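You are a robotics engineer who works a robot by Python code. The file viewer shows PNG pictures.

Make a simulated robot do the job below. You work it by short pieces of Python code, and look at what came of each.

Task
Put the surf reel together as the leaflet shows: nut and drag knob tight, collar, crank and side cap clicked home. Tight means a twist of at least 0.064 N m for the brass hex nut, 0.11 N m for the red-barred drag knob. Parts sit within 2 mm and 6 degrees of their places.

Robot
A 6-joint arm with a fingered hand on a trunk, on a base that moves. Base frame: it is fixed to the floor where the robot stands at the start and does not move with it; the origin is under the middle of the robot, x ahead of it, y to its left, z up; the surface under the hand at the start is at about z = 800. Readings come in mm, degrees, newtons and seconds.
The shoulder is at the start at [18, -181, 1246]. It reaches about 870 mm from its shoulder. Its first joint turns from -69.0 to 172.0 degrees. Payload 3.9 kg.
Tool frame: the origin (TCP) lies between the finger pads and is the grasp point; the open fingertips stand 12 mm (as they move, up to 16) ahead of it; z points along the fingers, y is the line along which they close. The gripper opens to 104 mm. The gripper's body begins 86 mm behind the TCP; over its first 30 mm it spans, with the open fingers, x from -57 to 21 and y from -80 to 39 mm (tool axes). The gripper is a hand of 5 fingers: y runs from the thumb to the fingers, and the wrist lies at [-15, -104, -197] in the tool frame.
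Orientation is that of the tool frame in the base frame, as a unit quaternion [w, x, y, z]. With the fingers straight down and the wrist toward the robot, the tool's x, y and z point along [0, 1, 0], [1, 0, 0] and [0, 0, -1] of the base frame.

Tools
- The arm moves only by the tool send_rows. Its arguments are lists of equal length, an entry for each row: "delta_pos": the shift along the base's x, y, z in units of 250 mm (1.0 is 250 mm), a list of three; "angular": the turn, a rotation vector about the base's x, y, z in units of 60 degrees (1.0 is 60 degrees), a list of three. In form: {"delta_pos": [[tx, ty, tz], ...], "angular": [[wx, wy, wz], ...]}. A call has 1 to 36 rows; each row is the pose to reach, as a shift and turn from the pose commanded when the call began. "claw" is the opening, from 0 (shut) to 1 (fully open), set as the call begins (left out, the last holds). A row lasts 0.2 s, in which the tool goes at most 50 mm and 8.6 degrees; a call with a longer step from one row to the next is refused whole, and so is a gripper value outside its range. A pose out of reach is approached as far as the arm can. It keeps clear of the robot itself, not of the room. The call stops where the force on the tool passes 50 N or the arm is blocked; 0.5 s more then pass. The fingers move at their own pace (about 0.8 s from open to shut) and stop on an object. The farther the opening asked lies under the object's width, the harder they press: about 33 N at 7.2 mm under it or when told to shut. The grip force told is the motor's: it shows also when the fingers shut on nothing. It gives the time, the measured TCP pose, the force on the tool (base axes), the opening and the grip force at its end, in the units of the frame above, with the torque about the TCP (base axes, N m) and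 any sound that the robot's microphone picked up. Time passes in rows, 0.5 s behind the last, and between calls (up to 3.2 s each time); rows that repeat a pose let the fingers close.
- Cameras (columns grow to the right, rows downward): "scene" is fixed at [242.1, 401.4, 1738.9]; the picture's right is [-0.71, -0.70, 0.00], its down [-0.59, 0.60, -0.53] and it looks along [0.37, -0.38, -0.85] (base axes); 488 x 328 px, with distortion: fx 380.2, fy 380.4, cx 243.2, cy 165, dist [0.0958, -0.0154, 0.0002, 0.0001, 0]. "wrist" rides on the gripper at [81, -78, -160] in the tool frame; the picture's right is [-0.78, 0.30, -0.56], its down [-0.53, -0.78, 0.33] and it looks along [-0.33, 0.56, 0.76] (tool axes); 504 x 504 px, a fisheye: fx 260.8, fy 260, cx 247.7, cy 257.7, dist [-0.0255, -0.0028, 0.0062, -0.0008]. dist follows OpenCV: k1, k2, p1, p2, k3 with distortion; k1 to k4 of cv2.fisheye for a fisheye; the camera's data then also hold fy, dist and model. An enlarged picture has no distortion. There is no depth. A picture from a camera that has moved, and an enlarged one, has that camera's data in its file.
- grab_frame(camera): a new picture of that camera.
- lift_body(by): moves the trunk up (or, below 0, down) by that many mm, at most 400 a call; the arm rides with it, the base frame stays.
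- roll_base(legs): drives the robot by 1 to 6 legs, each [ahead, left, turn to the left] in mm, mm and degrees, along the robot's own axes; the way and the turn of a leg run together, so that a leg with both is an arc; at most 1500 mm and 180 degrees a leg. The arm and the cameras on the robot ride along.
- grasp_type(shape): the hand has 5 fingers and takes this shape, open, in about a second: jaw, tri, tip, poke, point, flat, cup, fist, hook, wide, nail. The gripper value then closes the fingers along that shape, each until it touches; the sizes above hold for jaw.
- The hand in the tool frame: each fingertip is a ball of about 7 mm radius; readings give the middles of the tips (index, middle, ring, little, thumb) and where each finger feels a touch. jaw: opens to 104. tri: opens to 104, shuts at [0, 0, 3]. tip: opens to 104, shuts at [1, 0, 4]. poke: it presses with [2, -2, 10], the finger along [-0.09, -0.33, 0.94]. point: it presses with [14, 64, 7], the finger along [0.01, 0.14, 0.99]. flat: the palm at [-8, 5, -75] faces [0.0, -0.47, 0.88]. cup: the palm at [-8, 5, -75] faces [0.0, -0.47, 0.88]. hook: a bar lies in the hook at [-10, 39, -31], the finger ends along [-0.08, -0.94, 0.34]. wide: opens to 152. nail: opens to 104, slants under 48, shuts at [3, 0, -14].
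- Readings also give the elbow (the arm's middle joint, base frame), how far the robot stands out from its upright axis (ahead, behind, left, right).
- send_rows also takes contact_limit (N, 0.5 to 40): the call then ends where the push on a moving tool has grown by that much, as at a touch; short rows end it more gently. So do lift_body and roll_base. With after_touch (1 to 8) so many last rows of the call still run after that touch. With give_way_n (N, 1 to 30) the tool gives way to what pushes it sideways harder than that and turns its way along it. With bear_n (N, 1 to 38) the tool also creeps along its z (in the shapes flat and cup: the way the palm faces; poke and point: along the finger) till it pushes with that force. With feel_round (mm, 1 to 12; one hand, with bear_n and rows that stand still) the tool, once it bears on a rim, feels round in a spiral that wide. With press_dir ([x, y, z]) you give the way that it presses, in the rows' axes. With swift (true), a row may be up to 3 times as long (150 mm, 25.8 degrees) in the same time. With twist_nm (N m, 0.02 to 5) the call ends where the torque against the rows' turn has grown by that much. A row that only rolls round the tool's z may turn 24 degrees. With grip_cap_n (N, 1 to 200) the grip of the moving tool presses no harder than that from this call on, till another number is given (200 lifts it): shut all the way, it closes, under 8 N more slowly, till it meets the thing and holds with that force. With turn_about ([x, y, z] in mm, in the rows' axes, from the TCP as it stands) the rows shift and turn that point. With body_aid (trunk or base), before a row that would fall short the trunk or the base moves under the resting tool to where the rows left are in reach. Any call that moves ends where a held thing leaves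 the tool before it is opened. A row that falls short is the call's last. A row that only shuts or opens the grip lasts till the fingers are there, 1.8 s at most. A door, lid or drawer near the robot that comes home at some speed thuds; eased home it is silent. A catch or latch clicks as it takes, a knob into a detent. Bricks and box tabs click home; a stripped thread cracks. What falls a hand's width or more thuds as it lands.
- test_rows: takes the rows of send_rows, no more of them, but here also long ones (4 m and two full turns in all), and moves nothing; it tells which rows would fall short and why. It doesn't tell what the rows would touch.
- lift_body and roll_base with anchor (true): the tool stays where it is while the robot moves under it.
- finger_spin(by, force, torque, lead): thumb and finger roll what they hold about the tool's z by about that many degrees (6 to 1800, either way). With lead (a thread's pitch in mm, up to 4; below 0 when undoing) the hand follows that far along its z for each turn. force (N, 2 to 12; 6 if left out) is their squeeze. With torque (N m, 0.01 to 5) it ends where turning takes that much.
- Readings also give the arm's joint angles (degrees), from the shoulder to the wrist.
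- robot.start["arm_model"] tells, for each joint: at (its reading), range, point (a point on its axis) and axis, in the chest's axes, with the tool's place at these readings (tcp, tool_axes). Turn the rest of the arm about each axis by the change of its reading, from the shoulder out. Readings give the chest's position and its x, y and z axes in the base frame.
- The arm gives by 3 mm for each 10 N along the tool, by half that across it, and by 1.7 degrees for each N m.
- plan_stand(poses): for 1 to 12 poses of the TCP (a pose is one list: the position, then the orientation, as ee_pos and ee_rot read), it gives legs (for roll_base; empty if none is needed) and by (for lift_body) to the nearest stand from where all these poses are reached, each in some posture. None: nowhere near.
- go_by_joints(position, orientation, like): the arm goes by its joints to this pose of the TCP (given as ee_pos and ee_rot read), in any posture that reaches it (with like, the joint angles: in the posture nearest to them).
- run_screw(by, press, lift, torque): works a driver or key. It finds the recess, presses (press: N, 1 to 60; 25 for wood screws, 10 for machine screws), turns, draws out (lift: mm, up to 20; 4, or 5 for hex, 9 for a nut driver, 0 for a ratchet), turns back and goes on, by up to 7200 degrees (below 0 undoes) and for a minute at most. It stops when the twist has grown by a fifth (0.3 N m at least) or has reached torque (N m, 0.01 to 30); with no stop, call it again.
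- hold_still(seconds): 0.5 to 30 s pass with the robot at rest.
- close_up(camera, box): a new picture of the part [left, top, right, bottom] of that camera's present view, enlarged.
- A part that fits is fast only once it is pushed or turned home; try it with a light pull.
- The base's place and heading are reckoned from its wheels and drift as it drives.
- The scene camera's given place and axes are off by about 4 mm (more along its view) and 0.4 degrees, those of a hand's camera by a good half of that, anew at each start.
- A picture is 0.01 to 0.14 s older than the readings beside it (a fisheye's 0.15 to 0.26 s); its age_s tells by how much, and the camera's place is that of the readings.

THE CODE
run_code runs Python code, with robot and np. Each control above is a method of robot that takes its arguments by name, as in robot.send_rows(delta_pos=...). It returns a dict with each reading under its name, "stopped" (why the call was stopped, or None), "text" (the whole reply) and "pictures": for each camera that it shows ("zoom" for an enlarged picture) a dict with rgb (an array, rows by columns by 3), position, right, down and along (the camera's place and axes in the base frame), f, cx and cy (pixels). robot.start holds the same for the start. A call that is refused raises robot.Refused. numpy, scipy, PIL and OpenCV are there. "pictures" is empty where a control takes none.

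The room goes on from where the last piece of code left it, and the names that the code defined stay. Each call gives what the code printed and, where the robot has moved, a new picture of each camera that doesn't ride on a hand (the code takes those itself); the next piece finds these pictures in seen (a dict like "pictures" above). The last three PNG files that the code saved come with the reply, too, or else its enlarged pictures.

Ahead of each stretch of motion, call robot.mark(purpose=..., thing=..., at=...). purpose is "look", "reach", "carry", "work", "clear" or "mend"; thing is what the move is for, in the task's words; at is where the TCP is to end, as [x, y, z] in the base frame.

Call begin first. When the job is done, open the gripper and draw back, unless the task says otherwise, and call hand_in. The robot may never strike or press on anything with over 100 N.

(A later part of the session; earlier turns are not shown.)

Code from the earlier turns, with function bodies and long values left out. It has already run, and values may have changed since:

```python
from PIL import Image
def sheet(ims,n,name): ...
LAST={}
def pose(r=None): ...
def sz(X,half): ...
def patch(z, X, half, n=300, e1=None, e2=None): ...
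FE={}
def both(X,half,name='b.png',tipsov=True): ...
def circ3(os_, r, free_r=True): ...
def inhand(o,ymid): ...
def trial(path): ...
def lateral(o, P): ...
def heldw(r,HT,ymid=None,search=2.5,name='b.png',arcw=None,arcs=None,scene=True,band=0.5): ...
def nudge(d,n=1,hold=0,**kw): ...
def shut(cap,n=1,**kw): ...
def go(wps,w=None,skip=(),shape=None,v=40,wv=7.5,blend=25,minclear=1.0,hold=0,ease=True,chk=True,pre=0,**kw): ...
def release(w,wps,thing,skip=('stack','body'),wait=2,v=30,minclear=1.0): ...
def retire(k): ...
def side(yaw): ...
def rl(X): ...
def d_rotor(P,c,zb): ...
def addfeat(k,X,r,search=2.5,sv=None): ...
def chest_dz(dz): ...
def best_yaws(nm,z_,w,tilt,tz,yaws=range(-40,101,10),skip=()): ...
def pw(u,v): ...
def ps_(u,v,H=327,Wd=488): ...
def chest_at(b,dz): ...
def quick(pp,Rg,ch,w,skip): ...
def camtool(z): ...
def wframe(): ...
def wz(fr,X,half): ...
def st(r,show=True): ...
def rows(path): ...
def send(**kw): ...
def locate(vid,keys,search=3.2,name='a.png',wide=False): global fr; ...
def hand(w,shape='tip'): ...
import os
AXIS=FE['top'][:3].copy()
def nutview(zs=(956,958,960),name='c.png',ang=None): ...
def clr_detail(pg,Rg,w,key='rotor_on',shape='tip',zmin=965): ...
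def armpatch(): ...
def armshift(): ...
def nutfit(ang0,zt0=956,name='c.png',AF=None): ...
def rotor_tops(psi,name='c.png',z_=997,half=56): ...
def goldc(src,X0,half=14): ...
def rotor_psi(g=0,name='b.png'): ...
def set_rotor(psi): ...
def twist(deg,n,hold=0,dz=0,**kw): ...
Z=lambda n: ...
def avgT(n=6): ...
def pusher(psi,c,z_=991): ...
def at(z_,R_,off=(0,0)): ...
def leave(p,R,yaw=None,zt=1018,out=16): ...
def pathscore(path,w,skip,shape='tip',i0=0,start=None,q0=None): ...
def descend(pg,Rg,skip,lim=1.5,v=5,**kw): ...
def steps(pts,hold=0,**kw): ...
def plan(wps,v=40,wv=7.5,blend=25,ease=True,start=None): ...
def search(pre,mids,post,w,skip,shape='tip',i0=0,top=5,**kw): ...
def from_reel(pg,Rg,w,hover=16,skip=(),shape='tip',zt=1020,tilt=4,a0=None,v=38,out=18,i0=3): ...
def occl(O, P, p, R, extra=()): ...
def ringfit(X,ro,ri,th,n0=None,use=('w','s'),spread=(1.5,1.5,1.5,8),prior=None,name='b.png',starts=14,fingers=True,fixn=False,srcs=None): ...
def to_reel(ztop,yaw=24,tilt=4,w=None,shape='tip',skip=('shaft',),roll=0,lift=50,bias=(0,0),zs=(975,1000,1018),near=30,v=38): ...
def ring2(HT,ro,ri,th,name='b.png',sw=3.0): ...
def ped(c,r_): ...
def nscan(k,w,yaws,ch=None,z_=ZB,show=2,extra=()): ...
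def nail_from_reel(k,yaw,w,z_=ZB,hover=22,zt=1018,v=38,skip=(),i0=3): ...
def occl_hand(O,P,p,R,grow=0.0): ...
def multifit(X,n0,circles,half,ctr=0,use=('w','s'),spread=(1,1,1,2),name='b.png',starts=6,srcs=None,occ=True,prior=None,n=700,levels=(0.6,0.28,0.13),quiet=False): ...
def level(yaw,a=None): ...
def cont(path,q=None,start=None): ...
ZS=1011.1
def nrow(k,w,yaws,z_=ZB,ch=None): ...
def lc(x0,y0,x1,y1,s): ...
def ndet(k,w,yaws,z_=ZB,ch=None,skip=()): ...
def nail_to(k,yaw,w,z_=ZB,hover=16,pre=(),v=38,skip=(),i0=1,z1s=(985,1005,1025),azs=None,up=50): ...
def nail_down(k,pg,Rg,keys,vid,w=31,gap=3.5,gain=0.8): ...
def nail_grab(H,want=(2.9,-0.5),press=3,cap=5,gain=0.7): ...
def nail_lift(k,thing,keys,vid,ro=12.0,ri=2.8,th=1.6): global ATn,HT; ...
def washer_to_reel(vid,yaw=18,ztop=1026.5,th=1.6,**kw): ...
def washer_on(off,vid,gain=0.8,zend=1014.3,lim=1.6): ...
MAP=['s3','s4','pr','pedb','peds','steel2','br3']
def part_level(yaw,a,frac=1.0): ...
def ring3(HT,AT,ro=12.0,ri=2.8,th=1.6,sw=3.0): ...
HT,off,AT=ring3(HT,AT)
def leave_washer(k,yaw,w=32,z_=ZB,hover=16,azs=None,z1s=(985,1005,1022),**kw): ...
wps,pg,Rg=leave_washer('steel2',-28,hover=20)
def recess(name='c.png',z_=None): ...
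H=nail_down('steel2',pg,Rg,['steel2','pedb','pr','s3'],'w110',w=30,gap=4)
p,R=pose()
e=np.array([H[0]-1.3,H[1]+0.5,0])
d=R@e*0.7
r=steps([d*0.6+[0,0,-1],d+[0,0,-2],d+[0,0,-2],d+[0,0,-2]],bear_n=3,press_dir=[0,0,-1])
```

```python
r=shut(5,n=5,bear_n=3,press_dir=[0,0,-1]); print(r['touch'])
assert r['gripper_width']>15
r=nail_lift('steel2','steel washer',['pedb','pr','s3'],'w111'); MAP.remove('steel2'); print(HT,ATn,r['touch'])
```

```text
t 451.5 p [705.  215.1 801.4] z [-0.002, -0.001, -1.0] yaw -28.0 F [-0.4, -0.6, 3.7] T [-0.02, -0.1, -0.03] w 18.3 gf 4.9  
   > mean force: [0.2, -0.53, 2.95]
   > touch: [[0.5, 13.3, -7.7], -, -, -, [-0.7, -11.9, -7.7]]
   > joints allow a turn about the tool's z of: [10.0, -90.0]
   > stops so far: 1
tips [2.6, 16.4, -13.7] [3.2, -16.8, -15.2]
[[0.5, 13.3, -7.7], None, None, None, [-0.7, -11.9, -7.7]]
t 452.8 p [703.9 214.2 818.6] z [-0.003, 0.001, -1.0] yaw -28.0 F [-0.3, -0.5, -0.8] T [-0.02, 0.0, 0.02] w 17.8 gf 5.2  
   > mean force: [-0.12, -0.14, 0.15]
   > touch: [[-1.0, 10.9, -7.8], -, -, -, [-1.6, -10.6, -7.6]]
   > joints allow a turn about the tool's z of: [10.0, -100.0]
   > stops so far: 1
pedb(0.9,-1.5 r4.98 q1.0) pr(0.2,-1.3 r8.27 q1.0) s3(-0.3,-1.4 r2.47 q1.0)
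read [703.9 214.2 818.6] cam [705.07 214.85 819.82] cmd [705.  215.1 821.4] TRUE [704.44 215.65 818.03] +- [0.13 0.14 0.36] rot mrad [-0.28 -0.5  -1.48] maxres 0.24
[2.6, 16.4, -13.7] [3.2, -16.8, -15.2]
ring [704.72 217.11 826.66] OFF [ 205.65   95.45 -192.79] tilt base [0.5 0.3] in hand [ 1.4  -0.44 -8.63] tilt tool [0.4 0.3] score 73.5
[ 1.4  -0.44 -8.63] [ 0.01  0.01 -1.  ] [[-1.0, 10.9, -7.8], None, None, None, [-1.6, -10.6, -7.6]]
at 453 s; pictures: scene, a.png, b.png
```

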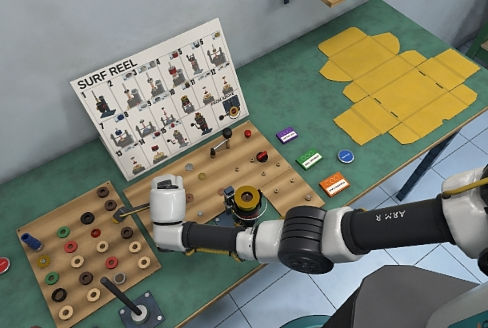

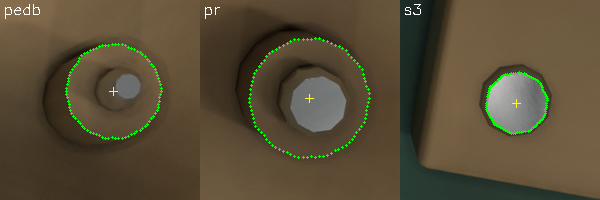

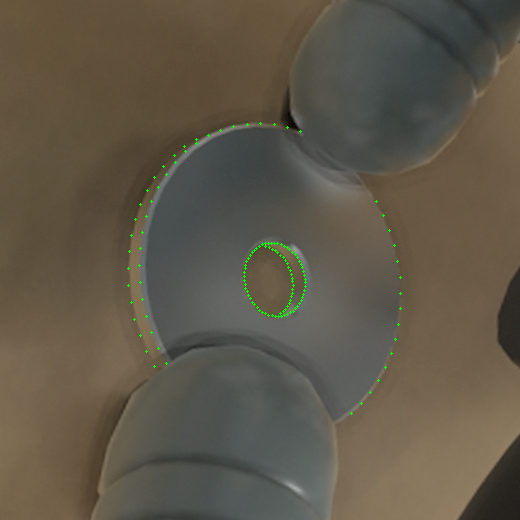

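```python
p,R=pose(); ims=[]
for th_,ro_ in ((1.0,12.0),(1.4,11.7),(0.8,11.7)):
    C,nn=ringfit(p+R@np.array([1.3,-0.4,-8.0]),ro_,2.8,th_,use=('w',),prior=lambda C:((R.T@(C-p))[2]+8.0)**2*0.2,starts=10,name='c.png'); ims.append(np.array(Image.open('c.png')))
sheet(ims,3,'b.png'); os.remove('c.png')
```

```text
ring [704.8  216.94 826.22] OFF [ 205.73   95.29 -193.24] tilt base [-0.6  0.6] in hand [ 1.29 -0.3  -8.19] tilt tool [ 0.1 -0.8] score 72.1
ring [704.76 217.09 826.53] OFF [ 205.7    95.44 -192.92] tilt base [0.9 2.9] in hand [ 1.41 -0.4  -8.5 ] tilt tool [ 2.8 -0.6] score 74.5
ring [704.57 217.38 827.01] OFF [ 205.5    95.72 -192.44] tilt base [-1.5  1.5] in hand [ 1.57 -0.7  -8.99] tilt tool [ 0.5 -2. ] score 67.3
at 453 s; pictures: b.png
```

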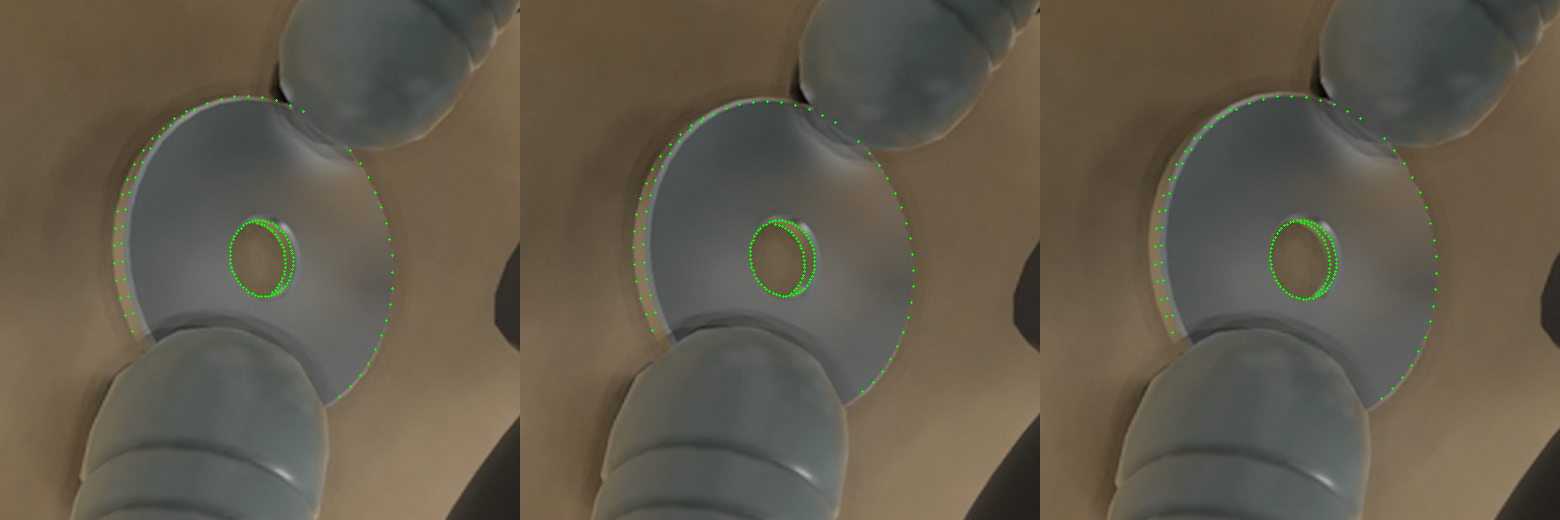

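```python
HT=np.array([1.35,-0.4,-8.4])
H,off,nn=washer_to_reel('w112',ztop=1025.0); print(H,off,nn)
```

```text
379 {'n': 12, 'dq': 16, 'tot': 143, 'err': np.float64(0.1), 'mm': np.float64(7.5), 'cl': (5.3, 'shaft', 'thumb', 10)} [([586.0, 161.0, 1000.0], 6), ([534.0, 137.0, 1020.0], 18)]
382 {'n': 12, 'dq': 17, 'tot': 144, 'err': np.float64(0.1), 'mm': np.float64(7.5), 'cl': (5.3, 'shaft', 'thumb', 10)} [([586.0, 161.0, 1015.0], 6), ([534.0, 137.0, 1020.0], 18)]
held height by distance [(131, 973), (104, 998), (72, 1016), (44, 1026), (22, 1027), (7, 1026), (0, 1025)]
washer clearance (5.0, 'shaft')
rows 18 clear [(5.3, 'shaft', 'thumb', 10), (9.7, 'spool_on', 'thumb', 7), (13.3, 'peds', 'thumb', 0), (22.7, 'board', 'fing0', 0)] jmargin 7.5 ikerr 0.1 dq 16
t 457.0 p [ 502.8  119.7 1016.2] z [0.003, 0.01, -1.0] yaw 17.8 F [-0.3, -0.4, 0.0] T [0.01, 0.02, -0.04] w 17.4 gf 4.6  
   > mean force: [0.03, 0.06, -0.08]
   > touch: [[-0.7, 11.3, -7.8], -, -, -, [-1.6, -10.7, -7.9]]
   > joints allow a turn about the tool's z of: [10.0, -110.0]
   > stops so far: 1
   err [ 2.93 -0.8  -0.4 ] [ 0.6  -0.15 -0.18]
s3(-1.4,-0.5 r2.88 q1.0) s4(-1.2,1.3 r2.42 q0.9) pr(-1.7,-0.2 r8.16 q0.9) pedb(-2.0,-0.2 r4.87 q0.7) peds(-1.8,-0.1 r5.58 q0.8) br3(-1.8,0.2 r11.93 q1.0)
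read [ 502.8  119.7 1016.2] cam [ 501.55  119.48 1015.84] cmd [ 500.42  119.95 1019.97] TRUE [ 502.08  119.42 1017.29] +- [0.33 0.38 0.26] rot mrad [-0.14 -0.48 -0.09] maxres 0.16
ring [ 501.34  120.69 1025.74] OFF [ 2.27 -0.97  6.29] tilt base [-1.3  4.2] in hand [ 1.51 -0.3  -8.44] tilt tool [4.9 0.2] score 121.7
ring [ 500.72  121.67 1025.75] OFF [1.65 0.02 6.29] tilt base [-1.3  4.2] in hand [ 2.64 -0.58 -8.44] tilt tool [4.9 0.1] score 121.1
MEAN OFF [ 1.96 -0.47  6.29]
[ 1.51 -0.3  -8.44] [ 1.96 -0.47  6.29] [-0.02  0.07  1.  ]
at 457 s; pictures: scene, a.png, b.png
```

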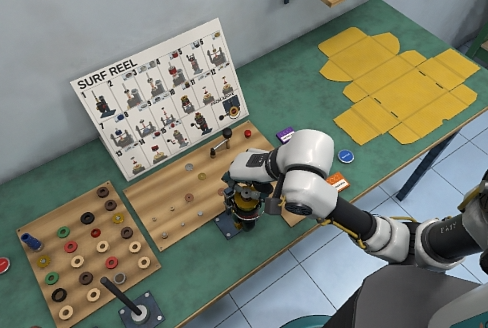

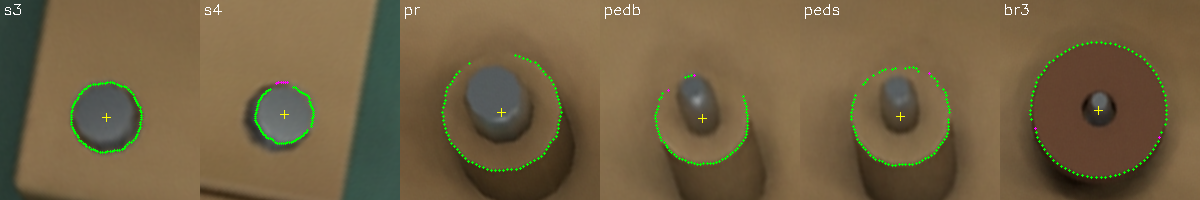

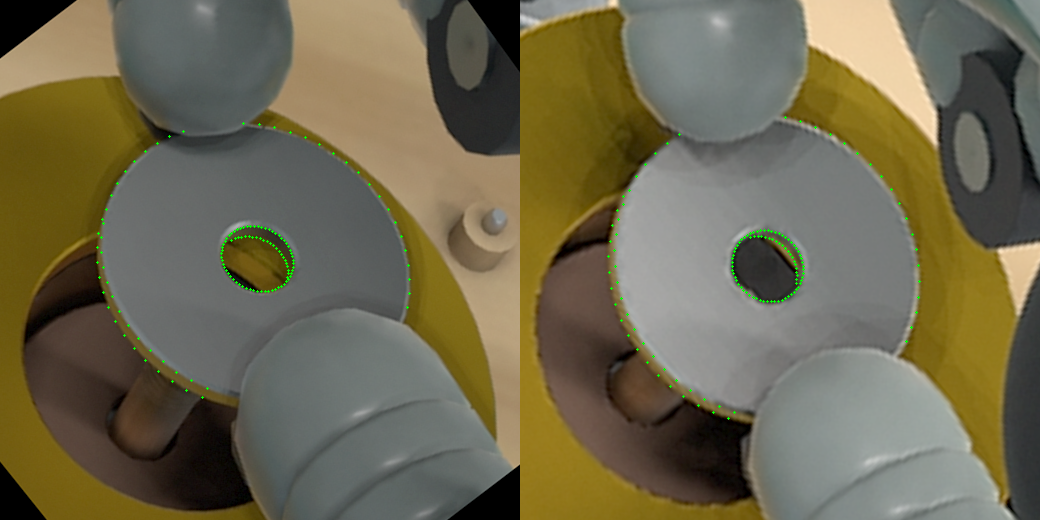

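```python
HT=H; AT=pose()[1].T@nn
robot.mark(purpose='carry',thing='steel washer',at=[499,121,1006])
d=np.r_[-0.8*off[:2],0]
r=steps([d*0.6+[0,0,-1],d+[0,0,-2.2],d+[0,0,-2.8]],hold=4,contact_limit=1.5)
p,R=locate('w113',MAP); H,off,AT=ring3(HT,AT,th=1.4); print(H,off,AT)
```

```text
t 458.6 p [ 500.4  120.7 1015.1] z [0.003, 0.01, -1.0] yaw 17.8 F [0.7, 0.1, -1.4] T [0.0, 0.02, 0.01] w 17.4 gf 5.0  
   > mean force: [-0.03, 0.1, -0.07]
   > touch: [[-1.2, 11.6, -7.9], -, -, -, [-0.7, -11.3, -8.6]]
   > joints allow a turn about the tool's z of: [10.0, -110.0]
   > stops so far: 1
s3(1.2,-0.6 r2.91 q1.0) s4(0.4,-2.0 r2.45 q0.9) pr(1.2,-0.5 r8.24 q0.8) pedb(1.4,-0.6 r4.91 q0.7) peds(1.3,-1.0 r5.64 q0.8) br3(1.3,-1.1 r12.06 q0.9)
read [ 500.4  120.7 1015.1] cam [ 499.65  120.73 1015.78] cmd [ 498.86  120.33 1017.17] TRUE [ 499.69  121.43 1014.53] +- [0.33 0.39 0.26] rot mrad [0.44 0.82 1.32] maxres 0.11
ring [ 498.89  122.73 1023.02] OFF [-0.18  1.07  3.57] tilt base [-1.2  4.6] in hand [ 1.56 -0.34 -8.48] tilt tool [5.3 0.4] score 118.3
ring [ 498.5   122.84 1023.03] OFF [-0.56  1.19  3.57] tilt base [-1.2  4.5] in hand [ 1.79 -0.67 -8.48] tilt tool [5.2 0.4] score 128.1
MEAN OFF [-0.37  1.13  3.57]
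[ 1.56 -0.34 -8.48] [-0.37  1.13  3.57] [ 0.09  0.01 -1.  ]
at 459 s; pictures: scene, a.png, b.png
```

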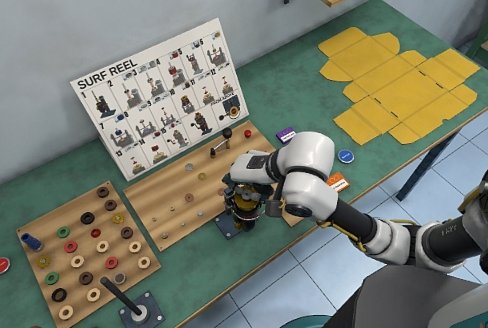

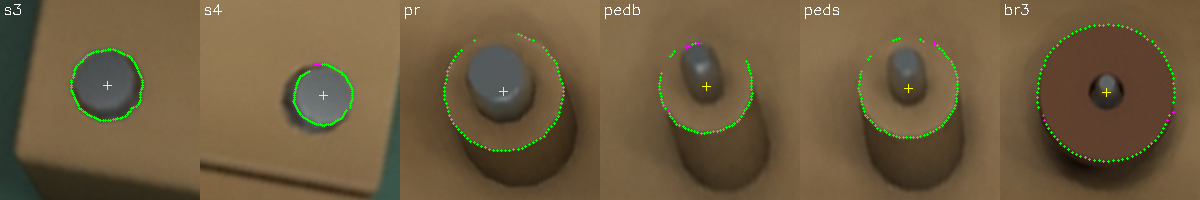

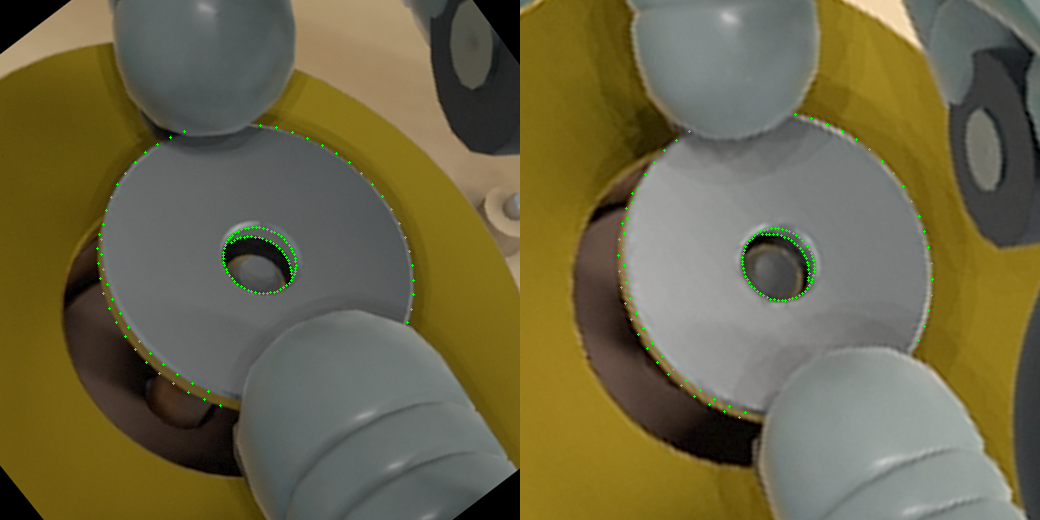

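```python
HT=H
d=np.r_[-0.65*off[:2],0]
r=steps([d*0.6+[0,0,-0.3],d+[0,0,-0.7],d+[0,0,-1.2]]+[d+[0,0,-z_] for z_ in (1.7,2.3,3.0,3.8,4.8,6.0,7.3)],hold=1,contact_limit=1.2)
p,R=locate('w114',MAP); H,off,AT=ring3(HT,AT,th=1.4); print(H,off,AT)
```

```text
t 460.7 p [ 499.   120.2 1011.7] z [0.003, 0.01, -1.0] yaw 17.8 F [0.2, 0.1, 0.2] T [0.01, -0.01, -0.03] w 17.4 gf 5.0 STOP: stopped in row 8: the force on the tool changed by as much as was asked; the commanded pose now lies on the row's line, as far along as the tool got
   > touch: [[-1.0, 11.0, -8.1], -, -, -, [-1.3, -10.9, -8.3]]
   > joints allow a turn about the tool's z of: [0.0, -110.0]
   > stops so far: 1
   > stopped in row 8: the force on the tool changed by as much as was asked; the commanded pose now lies on the row's line, as far along as the tool got
s3(0.9,-0.7 r2.91 q1.0) s4(-0.6,-1.7 r2.47 q0.8) pr(0.8,-0.7 r8.24 q0.9) pedb(1.2,-0.9 r4.93 q0.7) peds(1.0,-1.2 r5.66 q0.9) br3(0.8,-1.3 r12.07 q0.9)
read [ 499.   120.2 1011.7] cam [ 498.6   120.03 1013.2 ] cmd [ 499.   120.2 1011.7] TRUE [ 499.1   120.88 1012.04] +- [0.33 0.4  0.26] rot mrad [-0.37  0.66  2.47] maxres 0.14
ring [ 498.31  122.21 1020.63] OFF [-0.76  0.56  1.17] tilt base [-1.3  4.5] in hand [ 1.58 -0.3  -8.57] tilt tool [5.2 0.4] score 124.4
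ring [ 498.56  122.49 1020.64] OFF [-0.51  0.84  1.18] tilt base [-1.6  4.7] in hand [ 1.77  0.03 -8.58] tilt tool [5.5 0.2] score 119.1
MEAN OFF [-0.63  0.7   1.18]
[ 1.58 -0.3  -8.57] [-0.63  0.7   1.18] [ 0.09  0.01 -1.  ]
at 461 s; pictures: scene, a.png, b.png
```

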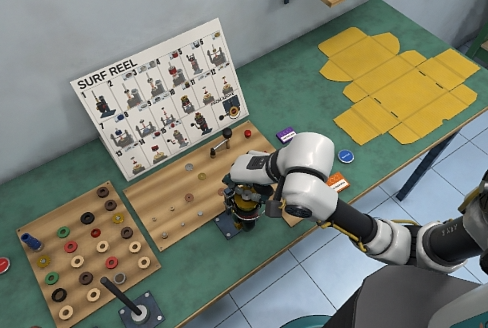

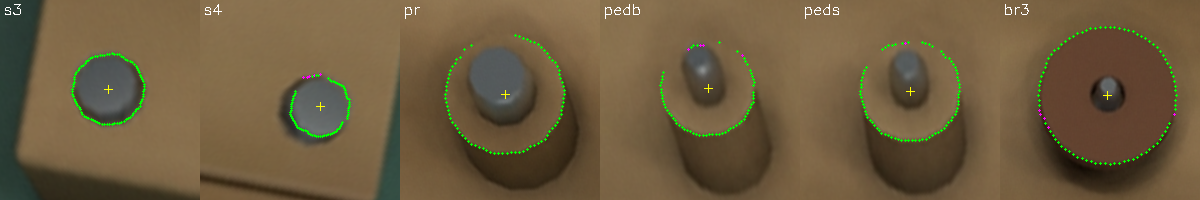

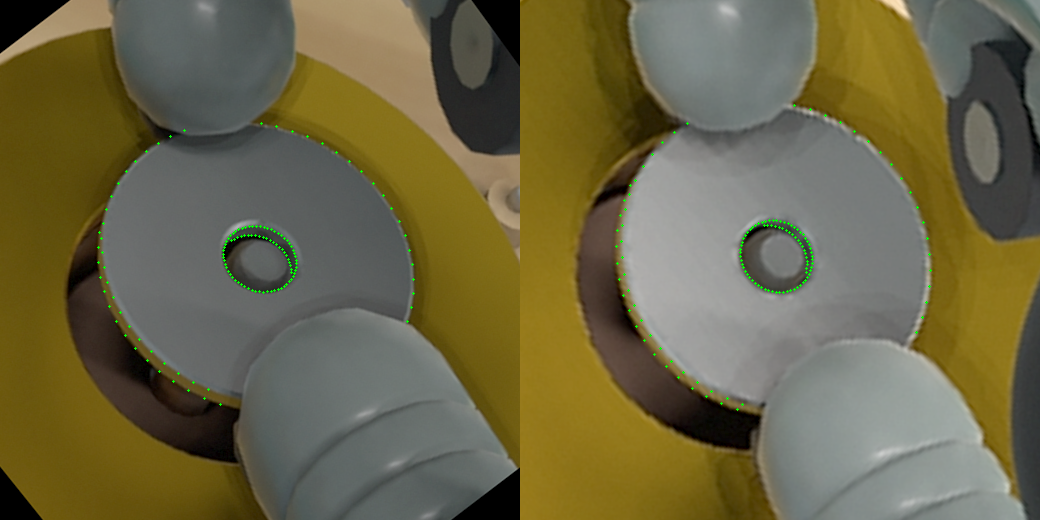

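```python
d=np.r_[-0.7*off[:2],0]
r=steps([d*0.7+[0,0,-0.1],d+[0,0,-0.4]]+[d+[0,0,-z_] for z_ in (0.9,1.5,2.3,3.2,4.3,5.5)],hold=1,contact_limit=1.6)
p,R=locate('w115',MAP); H,off,AT=ring3(HT,AT,th=1.4); print(H,off,AT)
```

```text
t 462.9 p [ 500.2  119.1 1007.5] z [0.003, 0.01, -1.0] yaw 17.8 F [0.2, 1.6, -0.4] T [-0.02, -0.02, -0.02] w 17.2 gf 4.9 STOP: stopped in row 8: the force on the tool changed by as much as was asked; the commanded pose now lies on the row's line, as far along as the tool got
   > touch: [[-0.6, 11.4, -8.5], -, -, -, [0.4, -11.1, -8.5]]
   > joints allow a turn about the tool's z of: [10.0, -110.0]
   > stops so far: 1
   > stopped in row 8: the force on the tool changed by as much as was asked; the commanded pose now lies on the row's line, as far along as the tool got
s3(-1.8,0.7 r2.90 q1.0) s4(-1.7,0.9 r2.44 q0.9) pr(-1.9,0.8 r8.22 q0.8) pedb(-1.9,0.9 r4.90 q0.7) peds(-1.8,0.8 r5.60 q0.9) br3(-1.8,0.8 r12.00 q0.9)
read [ 500.2  119.1 1007.5] cam [ 498.43  120.42 1007.86] cmd [ 500.2  119.1 1007.5] TRUE [ 500.    119.63 1007.98] +- [0.32 0.38 0.25] rot mrad [ 0.01 -0.42 -0.22] maxres 0.11
ring [ 499.05  121.36 1016.68] OFF [-0.02 -0.3  -2.78] tilt base [0.  0.5] in hand [ 2.01 -0.34 -8.69] tilt tool [0.9 0.4] score 91.8
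ring [ 498.9   121.37 1016.68] OFF [-0.17 -0.28 -2.78] tilt base [0.1 0.6] in hand [ 2.07 -0.48 -8.68] tilt tool [1.  0.5] score 93.0
MEAN OFF [-0.09 -0.29 -2.78]
[ 2.01 -0.34 -8.69] [-0.09 -0.29 -2.78] [ 0.02  0.01 -1.  ]
at 463 s; pictures: scene, a.png, b.png
```

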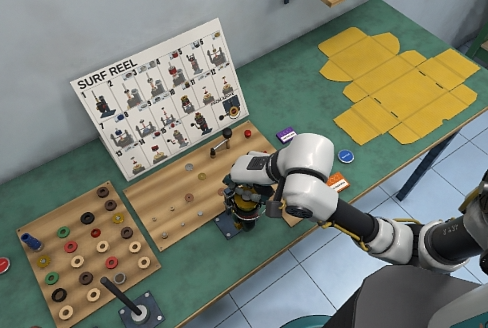

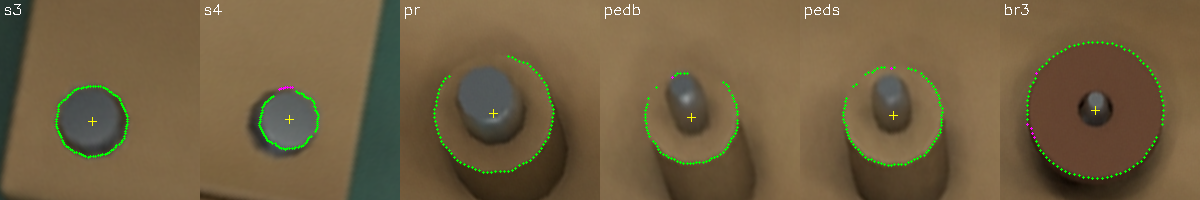

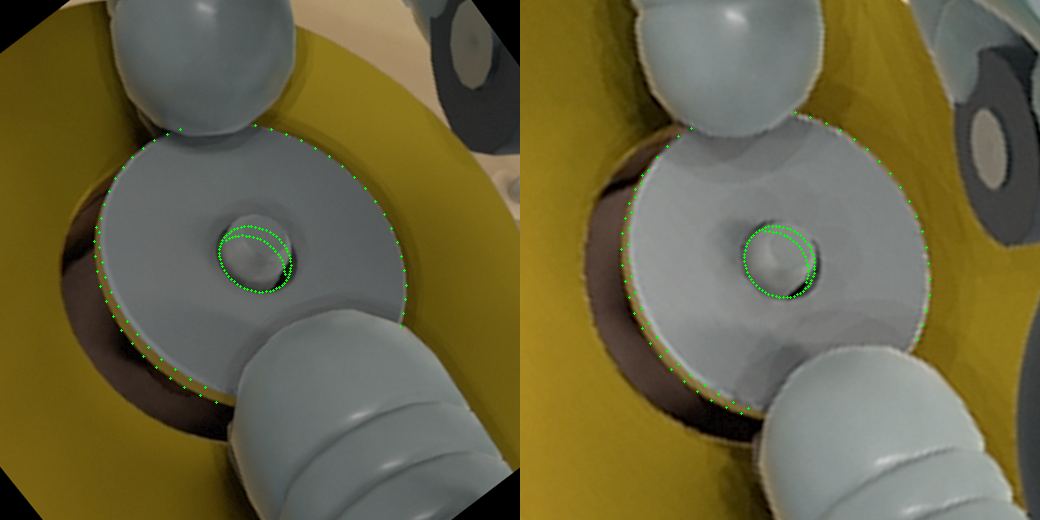

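```python
wps,pg,Rg=leave_washer('br3',74,w=32,z_=815.8,hover=14); print(pg); print(FE['br3'])
```

```text
240 {'n': 13, 'dq': 13, 'tot': 150, 'err': np.float64(0.2), 'mm': np.float64(7.9), 'cl': (10.5, 'shaft', 'thumb', 2)} [([627.0, 148.0, 1022.0], 46)]
248 {'n': 15, 'dq': 12, 'tot': 151, 'err': np.float64(0.2), 'mm': np.float64(7.9), 'cl': (10.4, 'shaft', 'thumb', 2)} [([598.0, 141.0, 1022.0], 18)]
rows 13 clear [(9.1, 'shaft', 'thumb', 1), (9.1, 'spool_on', 'fing0', 0), (18.4, 'peds', 'fing0', 12), (21.2, 'board', 'fing0', 12)] jmargin 7.9 ikerr 0.2 dq 13
every row is in reach
fingertips at the last pose, as now bent (base frame): [[681.0, 175.0, 837.0], [687.0, 154.0, 880.0], [701.0, 146.0, 886.0], [713.0, 143.0, 893.0], [672.0, 143.0, 838.0]]
[680.09 159.61 808.3 ]
[678.6  159.51 817.84  11.95]
at 463 s; pictures: scene
```

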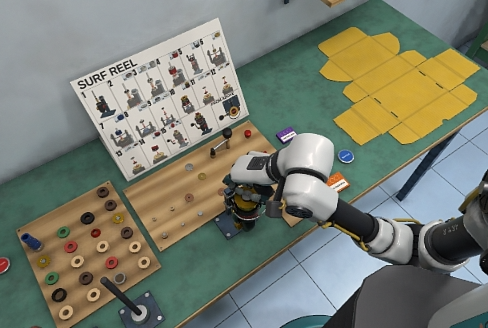

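```python
robot.mark(purpose='reach',thing='brown washer',at=pg.round().tolist())
r=go(wps,w=32,pre=2,hold=4,shape='nail',skip=('br3',),v=38,grip_cap_n=20)
recess()
p,R=locate('w116',['br3','pedb','peds','pr','brass','steel1'],search=4.5); print(p-pg, R.T@(FE['br3'][:3]-p))
```

```text
rows 19 clear [(3.7, 'spool_on', 'fing0', 0), (9.1, 'shaft', 'thumb', 3), (18.4, 'peds', 'fing0', 14), (21.2, 'board', 'fing0', 14)] jmargin 7.9 ikerr 0.2 dq 13
t 468.0 p [680.9 159.7 824.7] z [0.004, -0.001, -1.0] yaw 74.0 F [-0.4, 0.0, 0.1] T [-0.04, -0.01, 0.01] w 32.1 gf 0.1  
   > mean force: [-0.12, -0.26, -0.03]
   > joints allow a turn about the tool's z of: [140.0, -20.0]
   > stops so far: 1
   err [0.81 0.09 2.4 ] [-0.03 -0.23  0.02]
br3(0.2,-1.5 r12.11 q0.7) pedb(0.6,-0.0 r4.99 q0.7) peds(0.4,-0.7 r5.67 q0.9) pr(-0.2,0.2 r8.29 q0.9) brass(0.5,-2.3 r12.14 q1.0) steel1(1.3,-2.3 r12.16 q1.0)
read [680.9 159.7 824.7] cam [679.3  159.88 825.51] cmd [680.29 159.07 821.82] TRUE [680.3  161.9  823.36] +- [0.11 0.09 0.14] rot mrad [-0.45  0.4   0.17] maxres 0.11
[ 0.21  2.3  15.06] [ 0.98 -2.76  5.51]
at 468 s; pictures: scene, c.png, a.png
```

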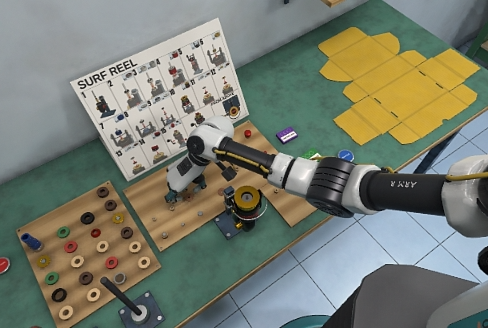

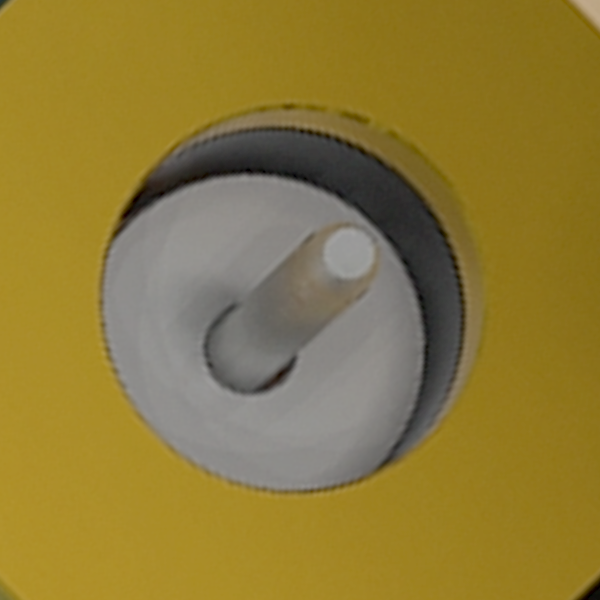

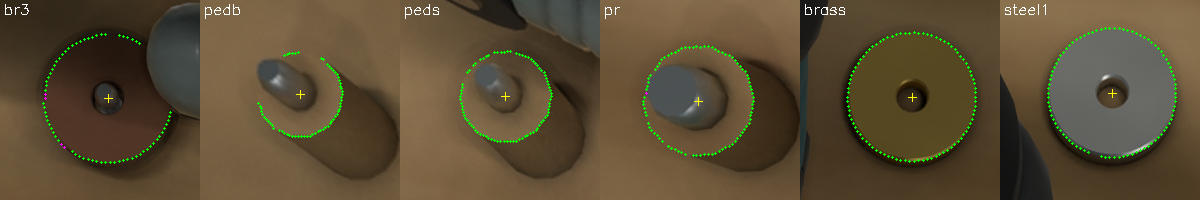

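```python
H=nail_down('br3',pg,Rg,['br3','pedb','peds','pr','brass','steel1'],'w117',w=32,gap=0.6,gain=0.85)
both(FE['br3'][:3],30,tipsov=False)
```

```text
rows 6 clear [(8.3, 'peds', 'fing0', 2), (12.6, 'spool_on', 'forearm', 2), (20.4, 'rotor_on', 'forearm', 2), (21.9, 'post', 'cam', 2)] jmargin 41.1 ikerr 0.1 dq 7
t 469.4 p [679.1 156.8 810.2] z [0.004, -0.001, -1.0] yaw 74.0 F [-0.9, 0.1, -1.1] T [0.0, 0.0, 0.01] w 32.1 gf 0.1  
   > mean force: [0.43, -0.29, -0.35]
   > joints allow a turn about the tool's z of: [140.0, -10.0]
   > stops so far: 1
   err [-1.02 -3.15  1.3 ] [-0.03 -0.23  0.02]
br3(-0.7,-1.0 r11.94 q0.8) pedb(-0.6,-1.2 r4.89 q0.7) peds(-0.6,-1.0 r5.58 q0.7) pr(-0.5,-1.0 r8.16 q0.8) brass(-0.7,-0.5 r11.93 q1.0) steel1(-0.8,-0.6 r11.97 q1.0)
read [679.1 156.8 810.2] cam [678.85 156.67 809.71] cmd [680.11 157.12 807.37] TRUE [679.12 157.32 810.23] +- [0.11 0.09 0.13] rot mrad [-0.53 -0.05 -0.06] maxres 0.12
off [-0.97 -2.29  1.93] in hand [ 1.08  1.96 -7.62] [2.3, 22.8, -13.5] [1.7, -23.5, -14.9]
at 469 s; pictures: scene, a.png, b.png
```

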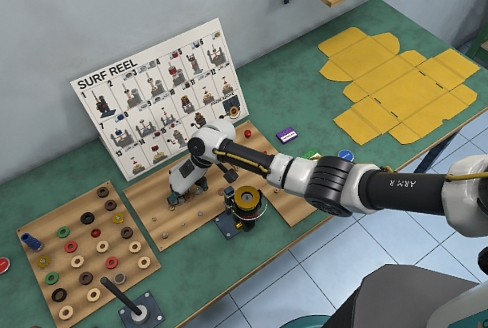

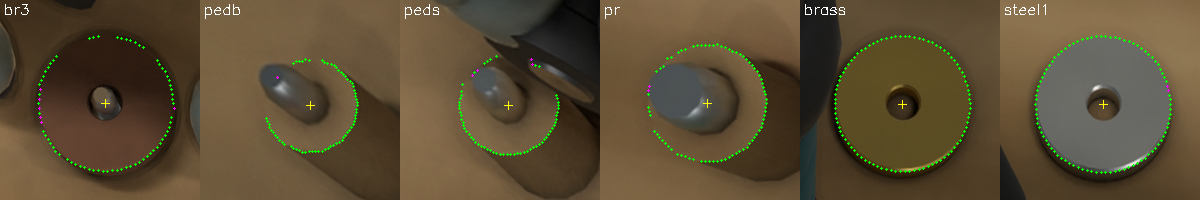

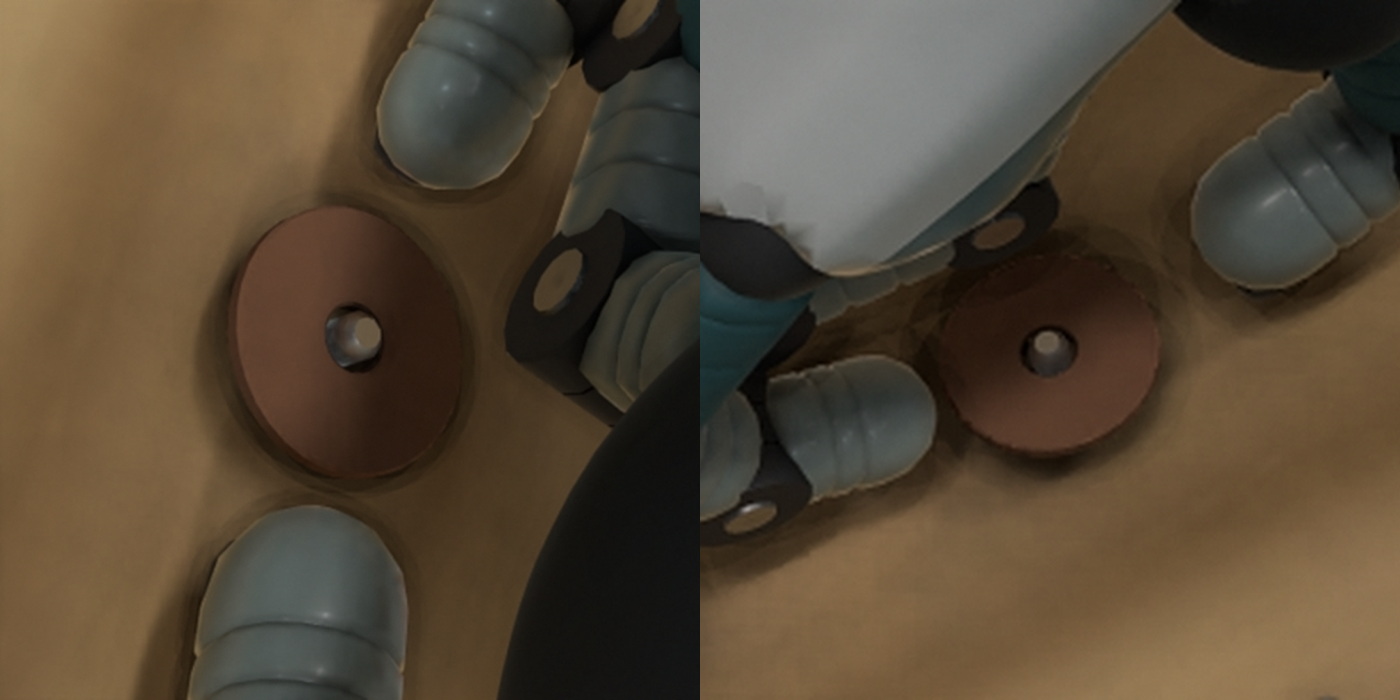

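```python
C,nn=ringfit(FE['br3'][:3],12.0,2.8,1.4,spread=(0.5,0.5,0.8,1),fixn=True,starts=6)
p,R=pose(); H=R.T@(C-p); print(H)
```

```text
ring [678.24 159.62 818.45] OFF [ 179.17   37.97 -201.01] tilt base [-0.7 -1.2] in hand [ 1.46  1.97 -8.22] tilt tool [ 0.1 -1.4] score 132.2
[ 1.46  1.97 -8.22]
at 469 s; pictures: b.png
```

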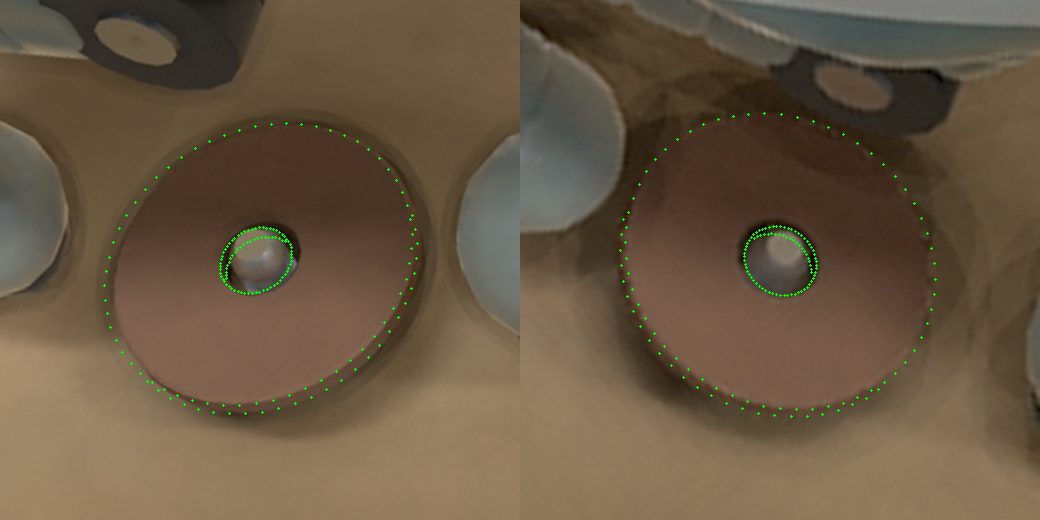

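```python
d=R@np.array([-0.2,1.75,1.2])
r=steps([d*0.5,d],hold=4)
p,R=locate('w118',['br3','pedb','peds','pr','brass','steel1']); H=R.T@(FE['br3'][:3]-p); print(H)
```

```text
t 470.7 p [680.2 158.4 809.1] z [0.004, -0.001, -1.0] yaw 73.9 F [-0.1, 0.9, -0.1] T [-0.01, 0.02, -0.01] w 32.1 gf 0.1  
   > mean force: [0.05, -0.02, -0.02]
   > joints allow a turn about the tool's z of: [140.0, -10.0]
   > stops so far: 1
br3(-0.7,0.3 r12.02 q0.7) pedb(-0.5,0.9 r4.93 q0.7) peds(-0.6,0.7 r5.62 q0.7) pr(-0.8,1.1 r8.23 q0.8) brass(-0.5,0.2 r12.06 q1.0) steel1(-0.1,0.1 r12.08 q1.0)
read [680.2 158.4 809.1] cam [679.07 159.2  808.82] cmd [680.79 158.74 806.16] TRUE [680.18 159.02 808.1 ] +- [0.11 0.08 0.13] rot mrad [-0.29  0.43 -0.31] maxres 0.1
[ 1.61  0.03 -9.75]
at 471 s; pictures: scene, a.png
```

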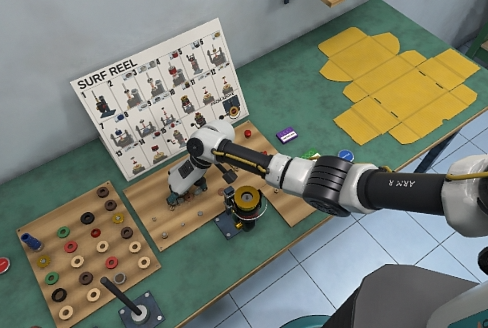

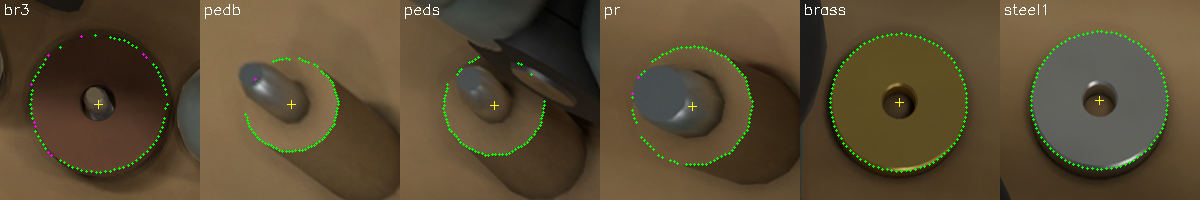

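```python
r=shut(5,n=5); print(r['touch'])
p,R=locate('w119',['pedb','peds','pr','brass','steel1']); C,nn=ringfit(FE['br3'][:3],12.0,2.8,1.6,spread=(0.7,0.7,0.8,5),starts=8)
```

```text
t 472.9 p [680.  157.8 810. ] z [0.004, -0.001, -1.0] yaw 73.9 F [0.6, -0.1, 2.1] T [0.0, 0.0, -0.03] w 16.3 gf 5.4  
   > mean force: [0.47, 0.59, 1.24]
   > touch: [[3.8, 11.5, -7.3], -, -, -, [1.7, -12.0, -9.2]]
   > joints allow a turn about the tool's z of: [140.0, -10.0]
   > stops so far: 1
tips [3.3, 15.0, -12.4] [0.6, -17.1, -15.0]
[[3.8, 11.5, -7.3], None, None, None, [1.7, -12.0, -9.2]]
pedb(0.6,1.7 r4.95 q0.7) peds(0.4,1.3 r5.62 q0.8) pr(0.2,1.8 r8.24 q0.8) brass(0.3,0.9 r12.01 q1.0) steel1(0.6,0.8 r12.03 q1.0)
read [680.  157.8 810. ] cam [680.3  160.23 809.55] cmd [680.79 158.74 806.16] TRUE [680.4  159.28 808.91] +- [0.11 0.1  0.13] rot mrad [-0.75  0.07  0.52] maxres 0.07
ring [678.76 158.68 818.35] OFF [ 179.69   37.03 -201.11] tilt base [-2.4  2.5] in hand [ 1.38 -1.01 -9.44] tilt tool [2.8 1.8] score 110.0
at 473 s; pictures: scene, a.png, b.png
```

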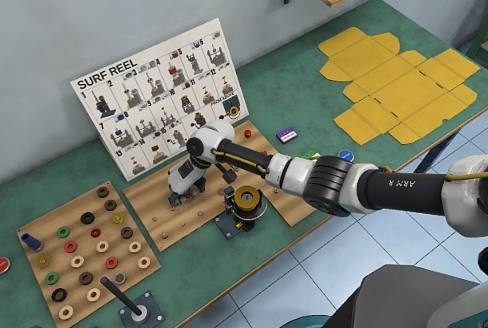

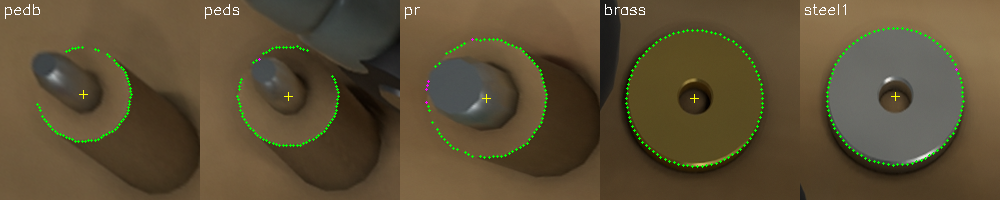

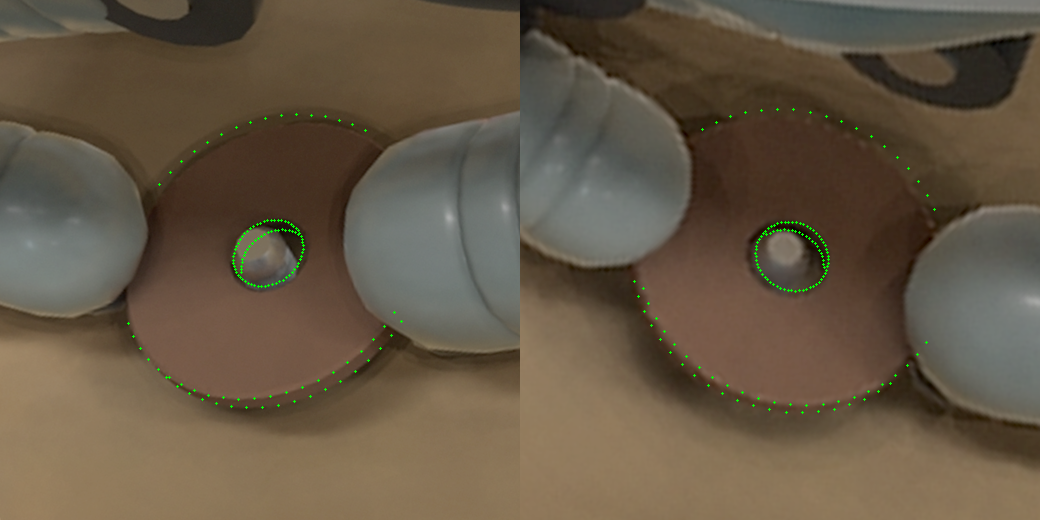

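```python
robot.mark(purpose='carry',thing='brown washer',at=np.r_[AXIS[:2],1008].round().tolist())
r=steps([[0,0,2],[0,0,6],[0,0,12],[0,0,19]],hold=2); print(r['touch'])
retire('br3'); OLD_br3=FE.pop('br3'); MAP.remove('br3')
p,R=locate('w120',['pedb','peds','pr','brass','steel1'])
C,nn=ringfit(p+R@np.array([1.8,-0.7,-8.8]),12.0,2.8,1.5,use=('w','s'),prior=lambda C:((R.T@(C-p))[2]+8.6)**2*1.0,starts=8); HT=R.T@(C-p); AT=R.T@nn
```

```text
t 474.2 p [679.6 158.3 826.4] z [0.004, -0.001, -1.0] yaw 73.9 F [-0.2, -0.1, -0.4] T [-0.02, -0.02, 0.03] w 15.6 gf 4.6  
   > mean force: [-0.39, -0.02, 0.51]
   > touch: [[3.7, 10.0, -6.8], -, -, -, [0.6, -12.3, -9.4]]
   > joints allow a turn about the tool's z of: [150.0, -20.0]
   > stops so far: 1
[[3.7, 10.0, -6.8], None, None, None, [0.6, -12.3, -9.4]]
pedb(2.2,1.4 r4.96 q0.7) peds(2.0,1.2 r5.62 q0.9) pr(2.0,1.6 r8.21 q0.9) brass(1.7,0.8 r12.00 q1.0) steel1(2.0,0.6 r12.03 q1.0)
read [679.6 158.3 826.4] cam [680.66 159.23 826.2 ] cmd [680.79 158.74 825.16] TRUE [679.14 158.42 825.61] +- [0.12 0.11 0.15] rot mrad [-0.72  0.09  1.66] maxres 0.08
ring [677.97 158.2  833.62] OFF [ 178.9    36.54 -185.84] tilt base [2.2 4.2] in hand [ 1.04 -0.55 -8.02] tilt tool [-1.1  4.5] score 106.2
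at 474 s; pictures: scene, a.png, b.png
```

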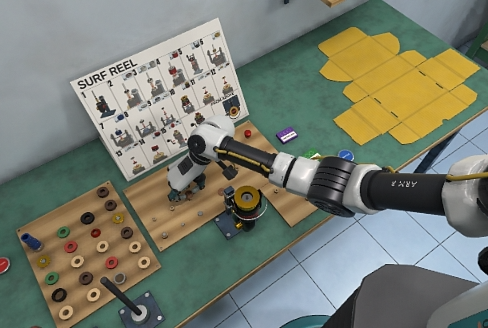

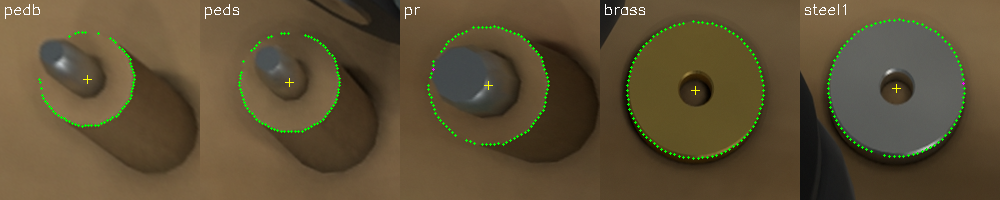

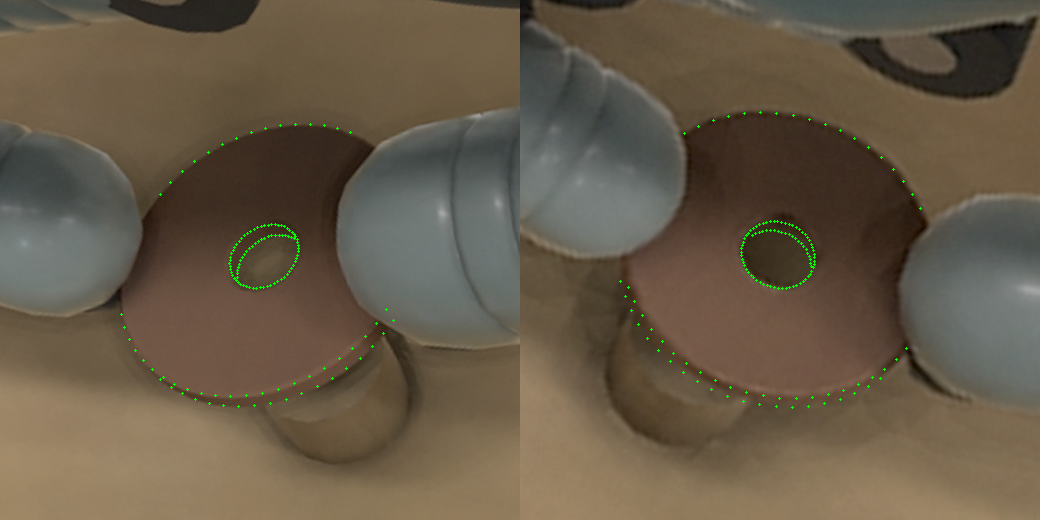

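```python
HT=np.array([1.2,-0.6,-8.2])
H,off,nn=washer_to_reel('w121',ztop=1025.0,roll=-3.5,bias=(-1.5,0.3),th=1.5); print(H,off,nn)
```

```text
429 {'n': 14, 'dq': 13, 'tot': 144, 'err': np.float64(0.1), 'mm': np.float64(6.7), 'cl': (4.6, 'shaft', 'thumb', 12)} [([592.0, 140.0, 1000.0], 18), ([536.0, 129.0, 1020.0], 18)]
429 {'n': 14, 'dq': 13, 'tot': 144, 'err': np.float64(0.1), 'mm': np.float64(6.7), 'cl': (4.6, 'shaft', 'thumb', 12)} [([592.0, 140.0, 1015.0], 18), ([536.0, 129.0, 1020.0], 18)]
held height by distance [(113, 980), (101, 997), (73, 1015), (43, 1025), (21, 1027), (6, 1026), (2, 1025)]
washer clearance (5.0, 'shaft')
rows 20 clear [(4.6, 'shaft', 'thumb', 12), (6.6, 'spool_on', 'thumb', 9), (24.5, 'post', 'thumb', 5), (27.7, 'rotor_on', 'forearm', 0)] jmargin 6.7 ikerr 0.1 dq 13
t 478.9 p [ 500.4  120.5 1017.1] z [0.059, 0.027, -0.998] yaw 18.1 F [0.4, 0.6, 0.1] T [0.0, 0.01, -0.02] w 15.7 gf 5.5  
   > mean force: [0.03, -0.12, -0.01]
   > touch: [[4.3, 11.1, -6.5], -, -, -, [1.6, -11.8, -8.8]]
   > joints allow a turn about the tool's z of: [0.0, -110.0]
   > stops so far: 1
   err [ 1.42 -0.65  0.25] [ 0.43 -0.04  0.08]
s3(-0.7,-0.9 r2.88 q1.0) s4(-0.6,0.9 r2.42 q0.9) pr(-0.9,-0.6 r8.16 q0.8) pedb(-1.2,-0.6 r4.87 q0.8) peds(-1.1,-0.5 r5.56 q0.8)
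read [ 500.4  120.5 1017.1] cam [ 499.27  119.92 1017.15] cmd [ 500.63  121.48 1016.41] TRUE [ 499.18  120.23 1018.54] +- [0.34 0.41 0.26] rot mrad [-0.24 -0.14  0.08] maxres 0.17
ring [ 497.59  121.37 1026.65] OFF [-1.48 -0.28  7.2 ] tilt base [ 2.5 -1.3] in hand [ 1.64 -0.65 -8.16] tilt tool [-1.6  5.6] score 91.4
ring [ 497.48  121.65 1026.65] OFF [-1.59 -0.    7.19] tilt base [ 2.5 -1.1] in hand [ 1.94 -0.67 -8.15] tilt tool [-1.4  5.6] score 89.8
MEAN OFF [-1.54 -0.14  7.2 ]
[ 1.64 -0.65 -8.16] [-1.54 -0.14  7.2 ] [ 0.04 -0.02  1.  ]
at 479 s; pictures: scene, a.png, b.png
```

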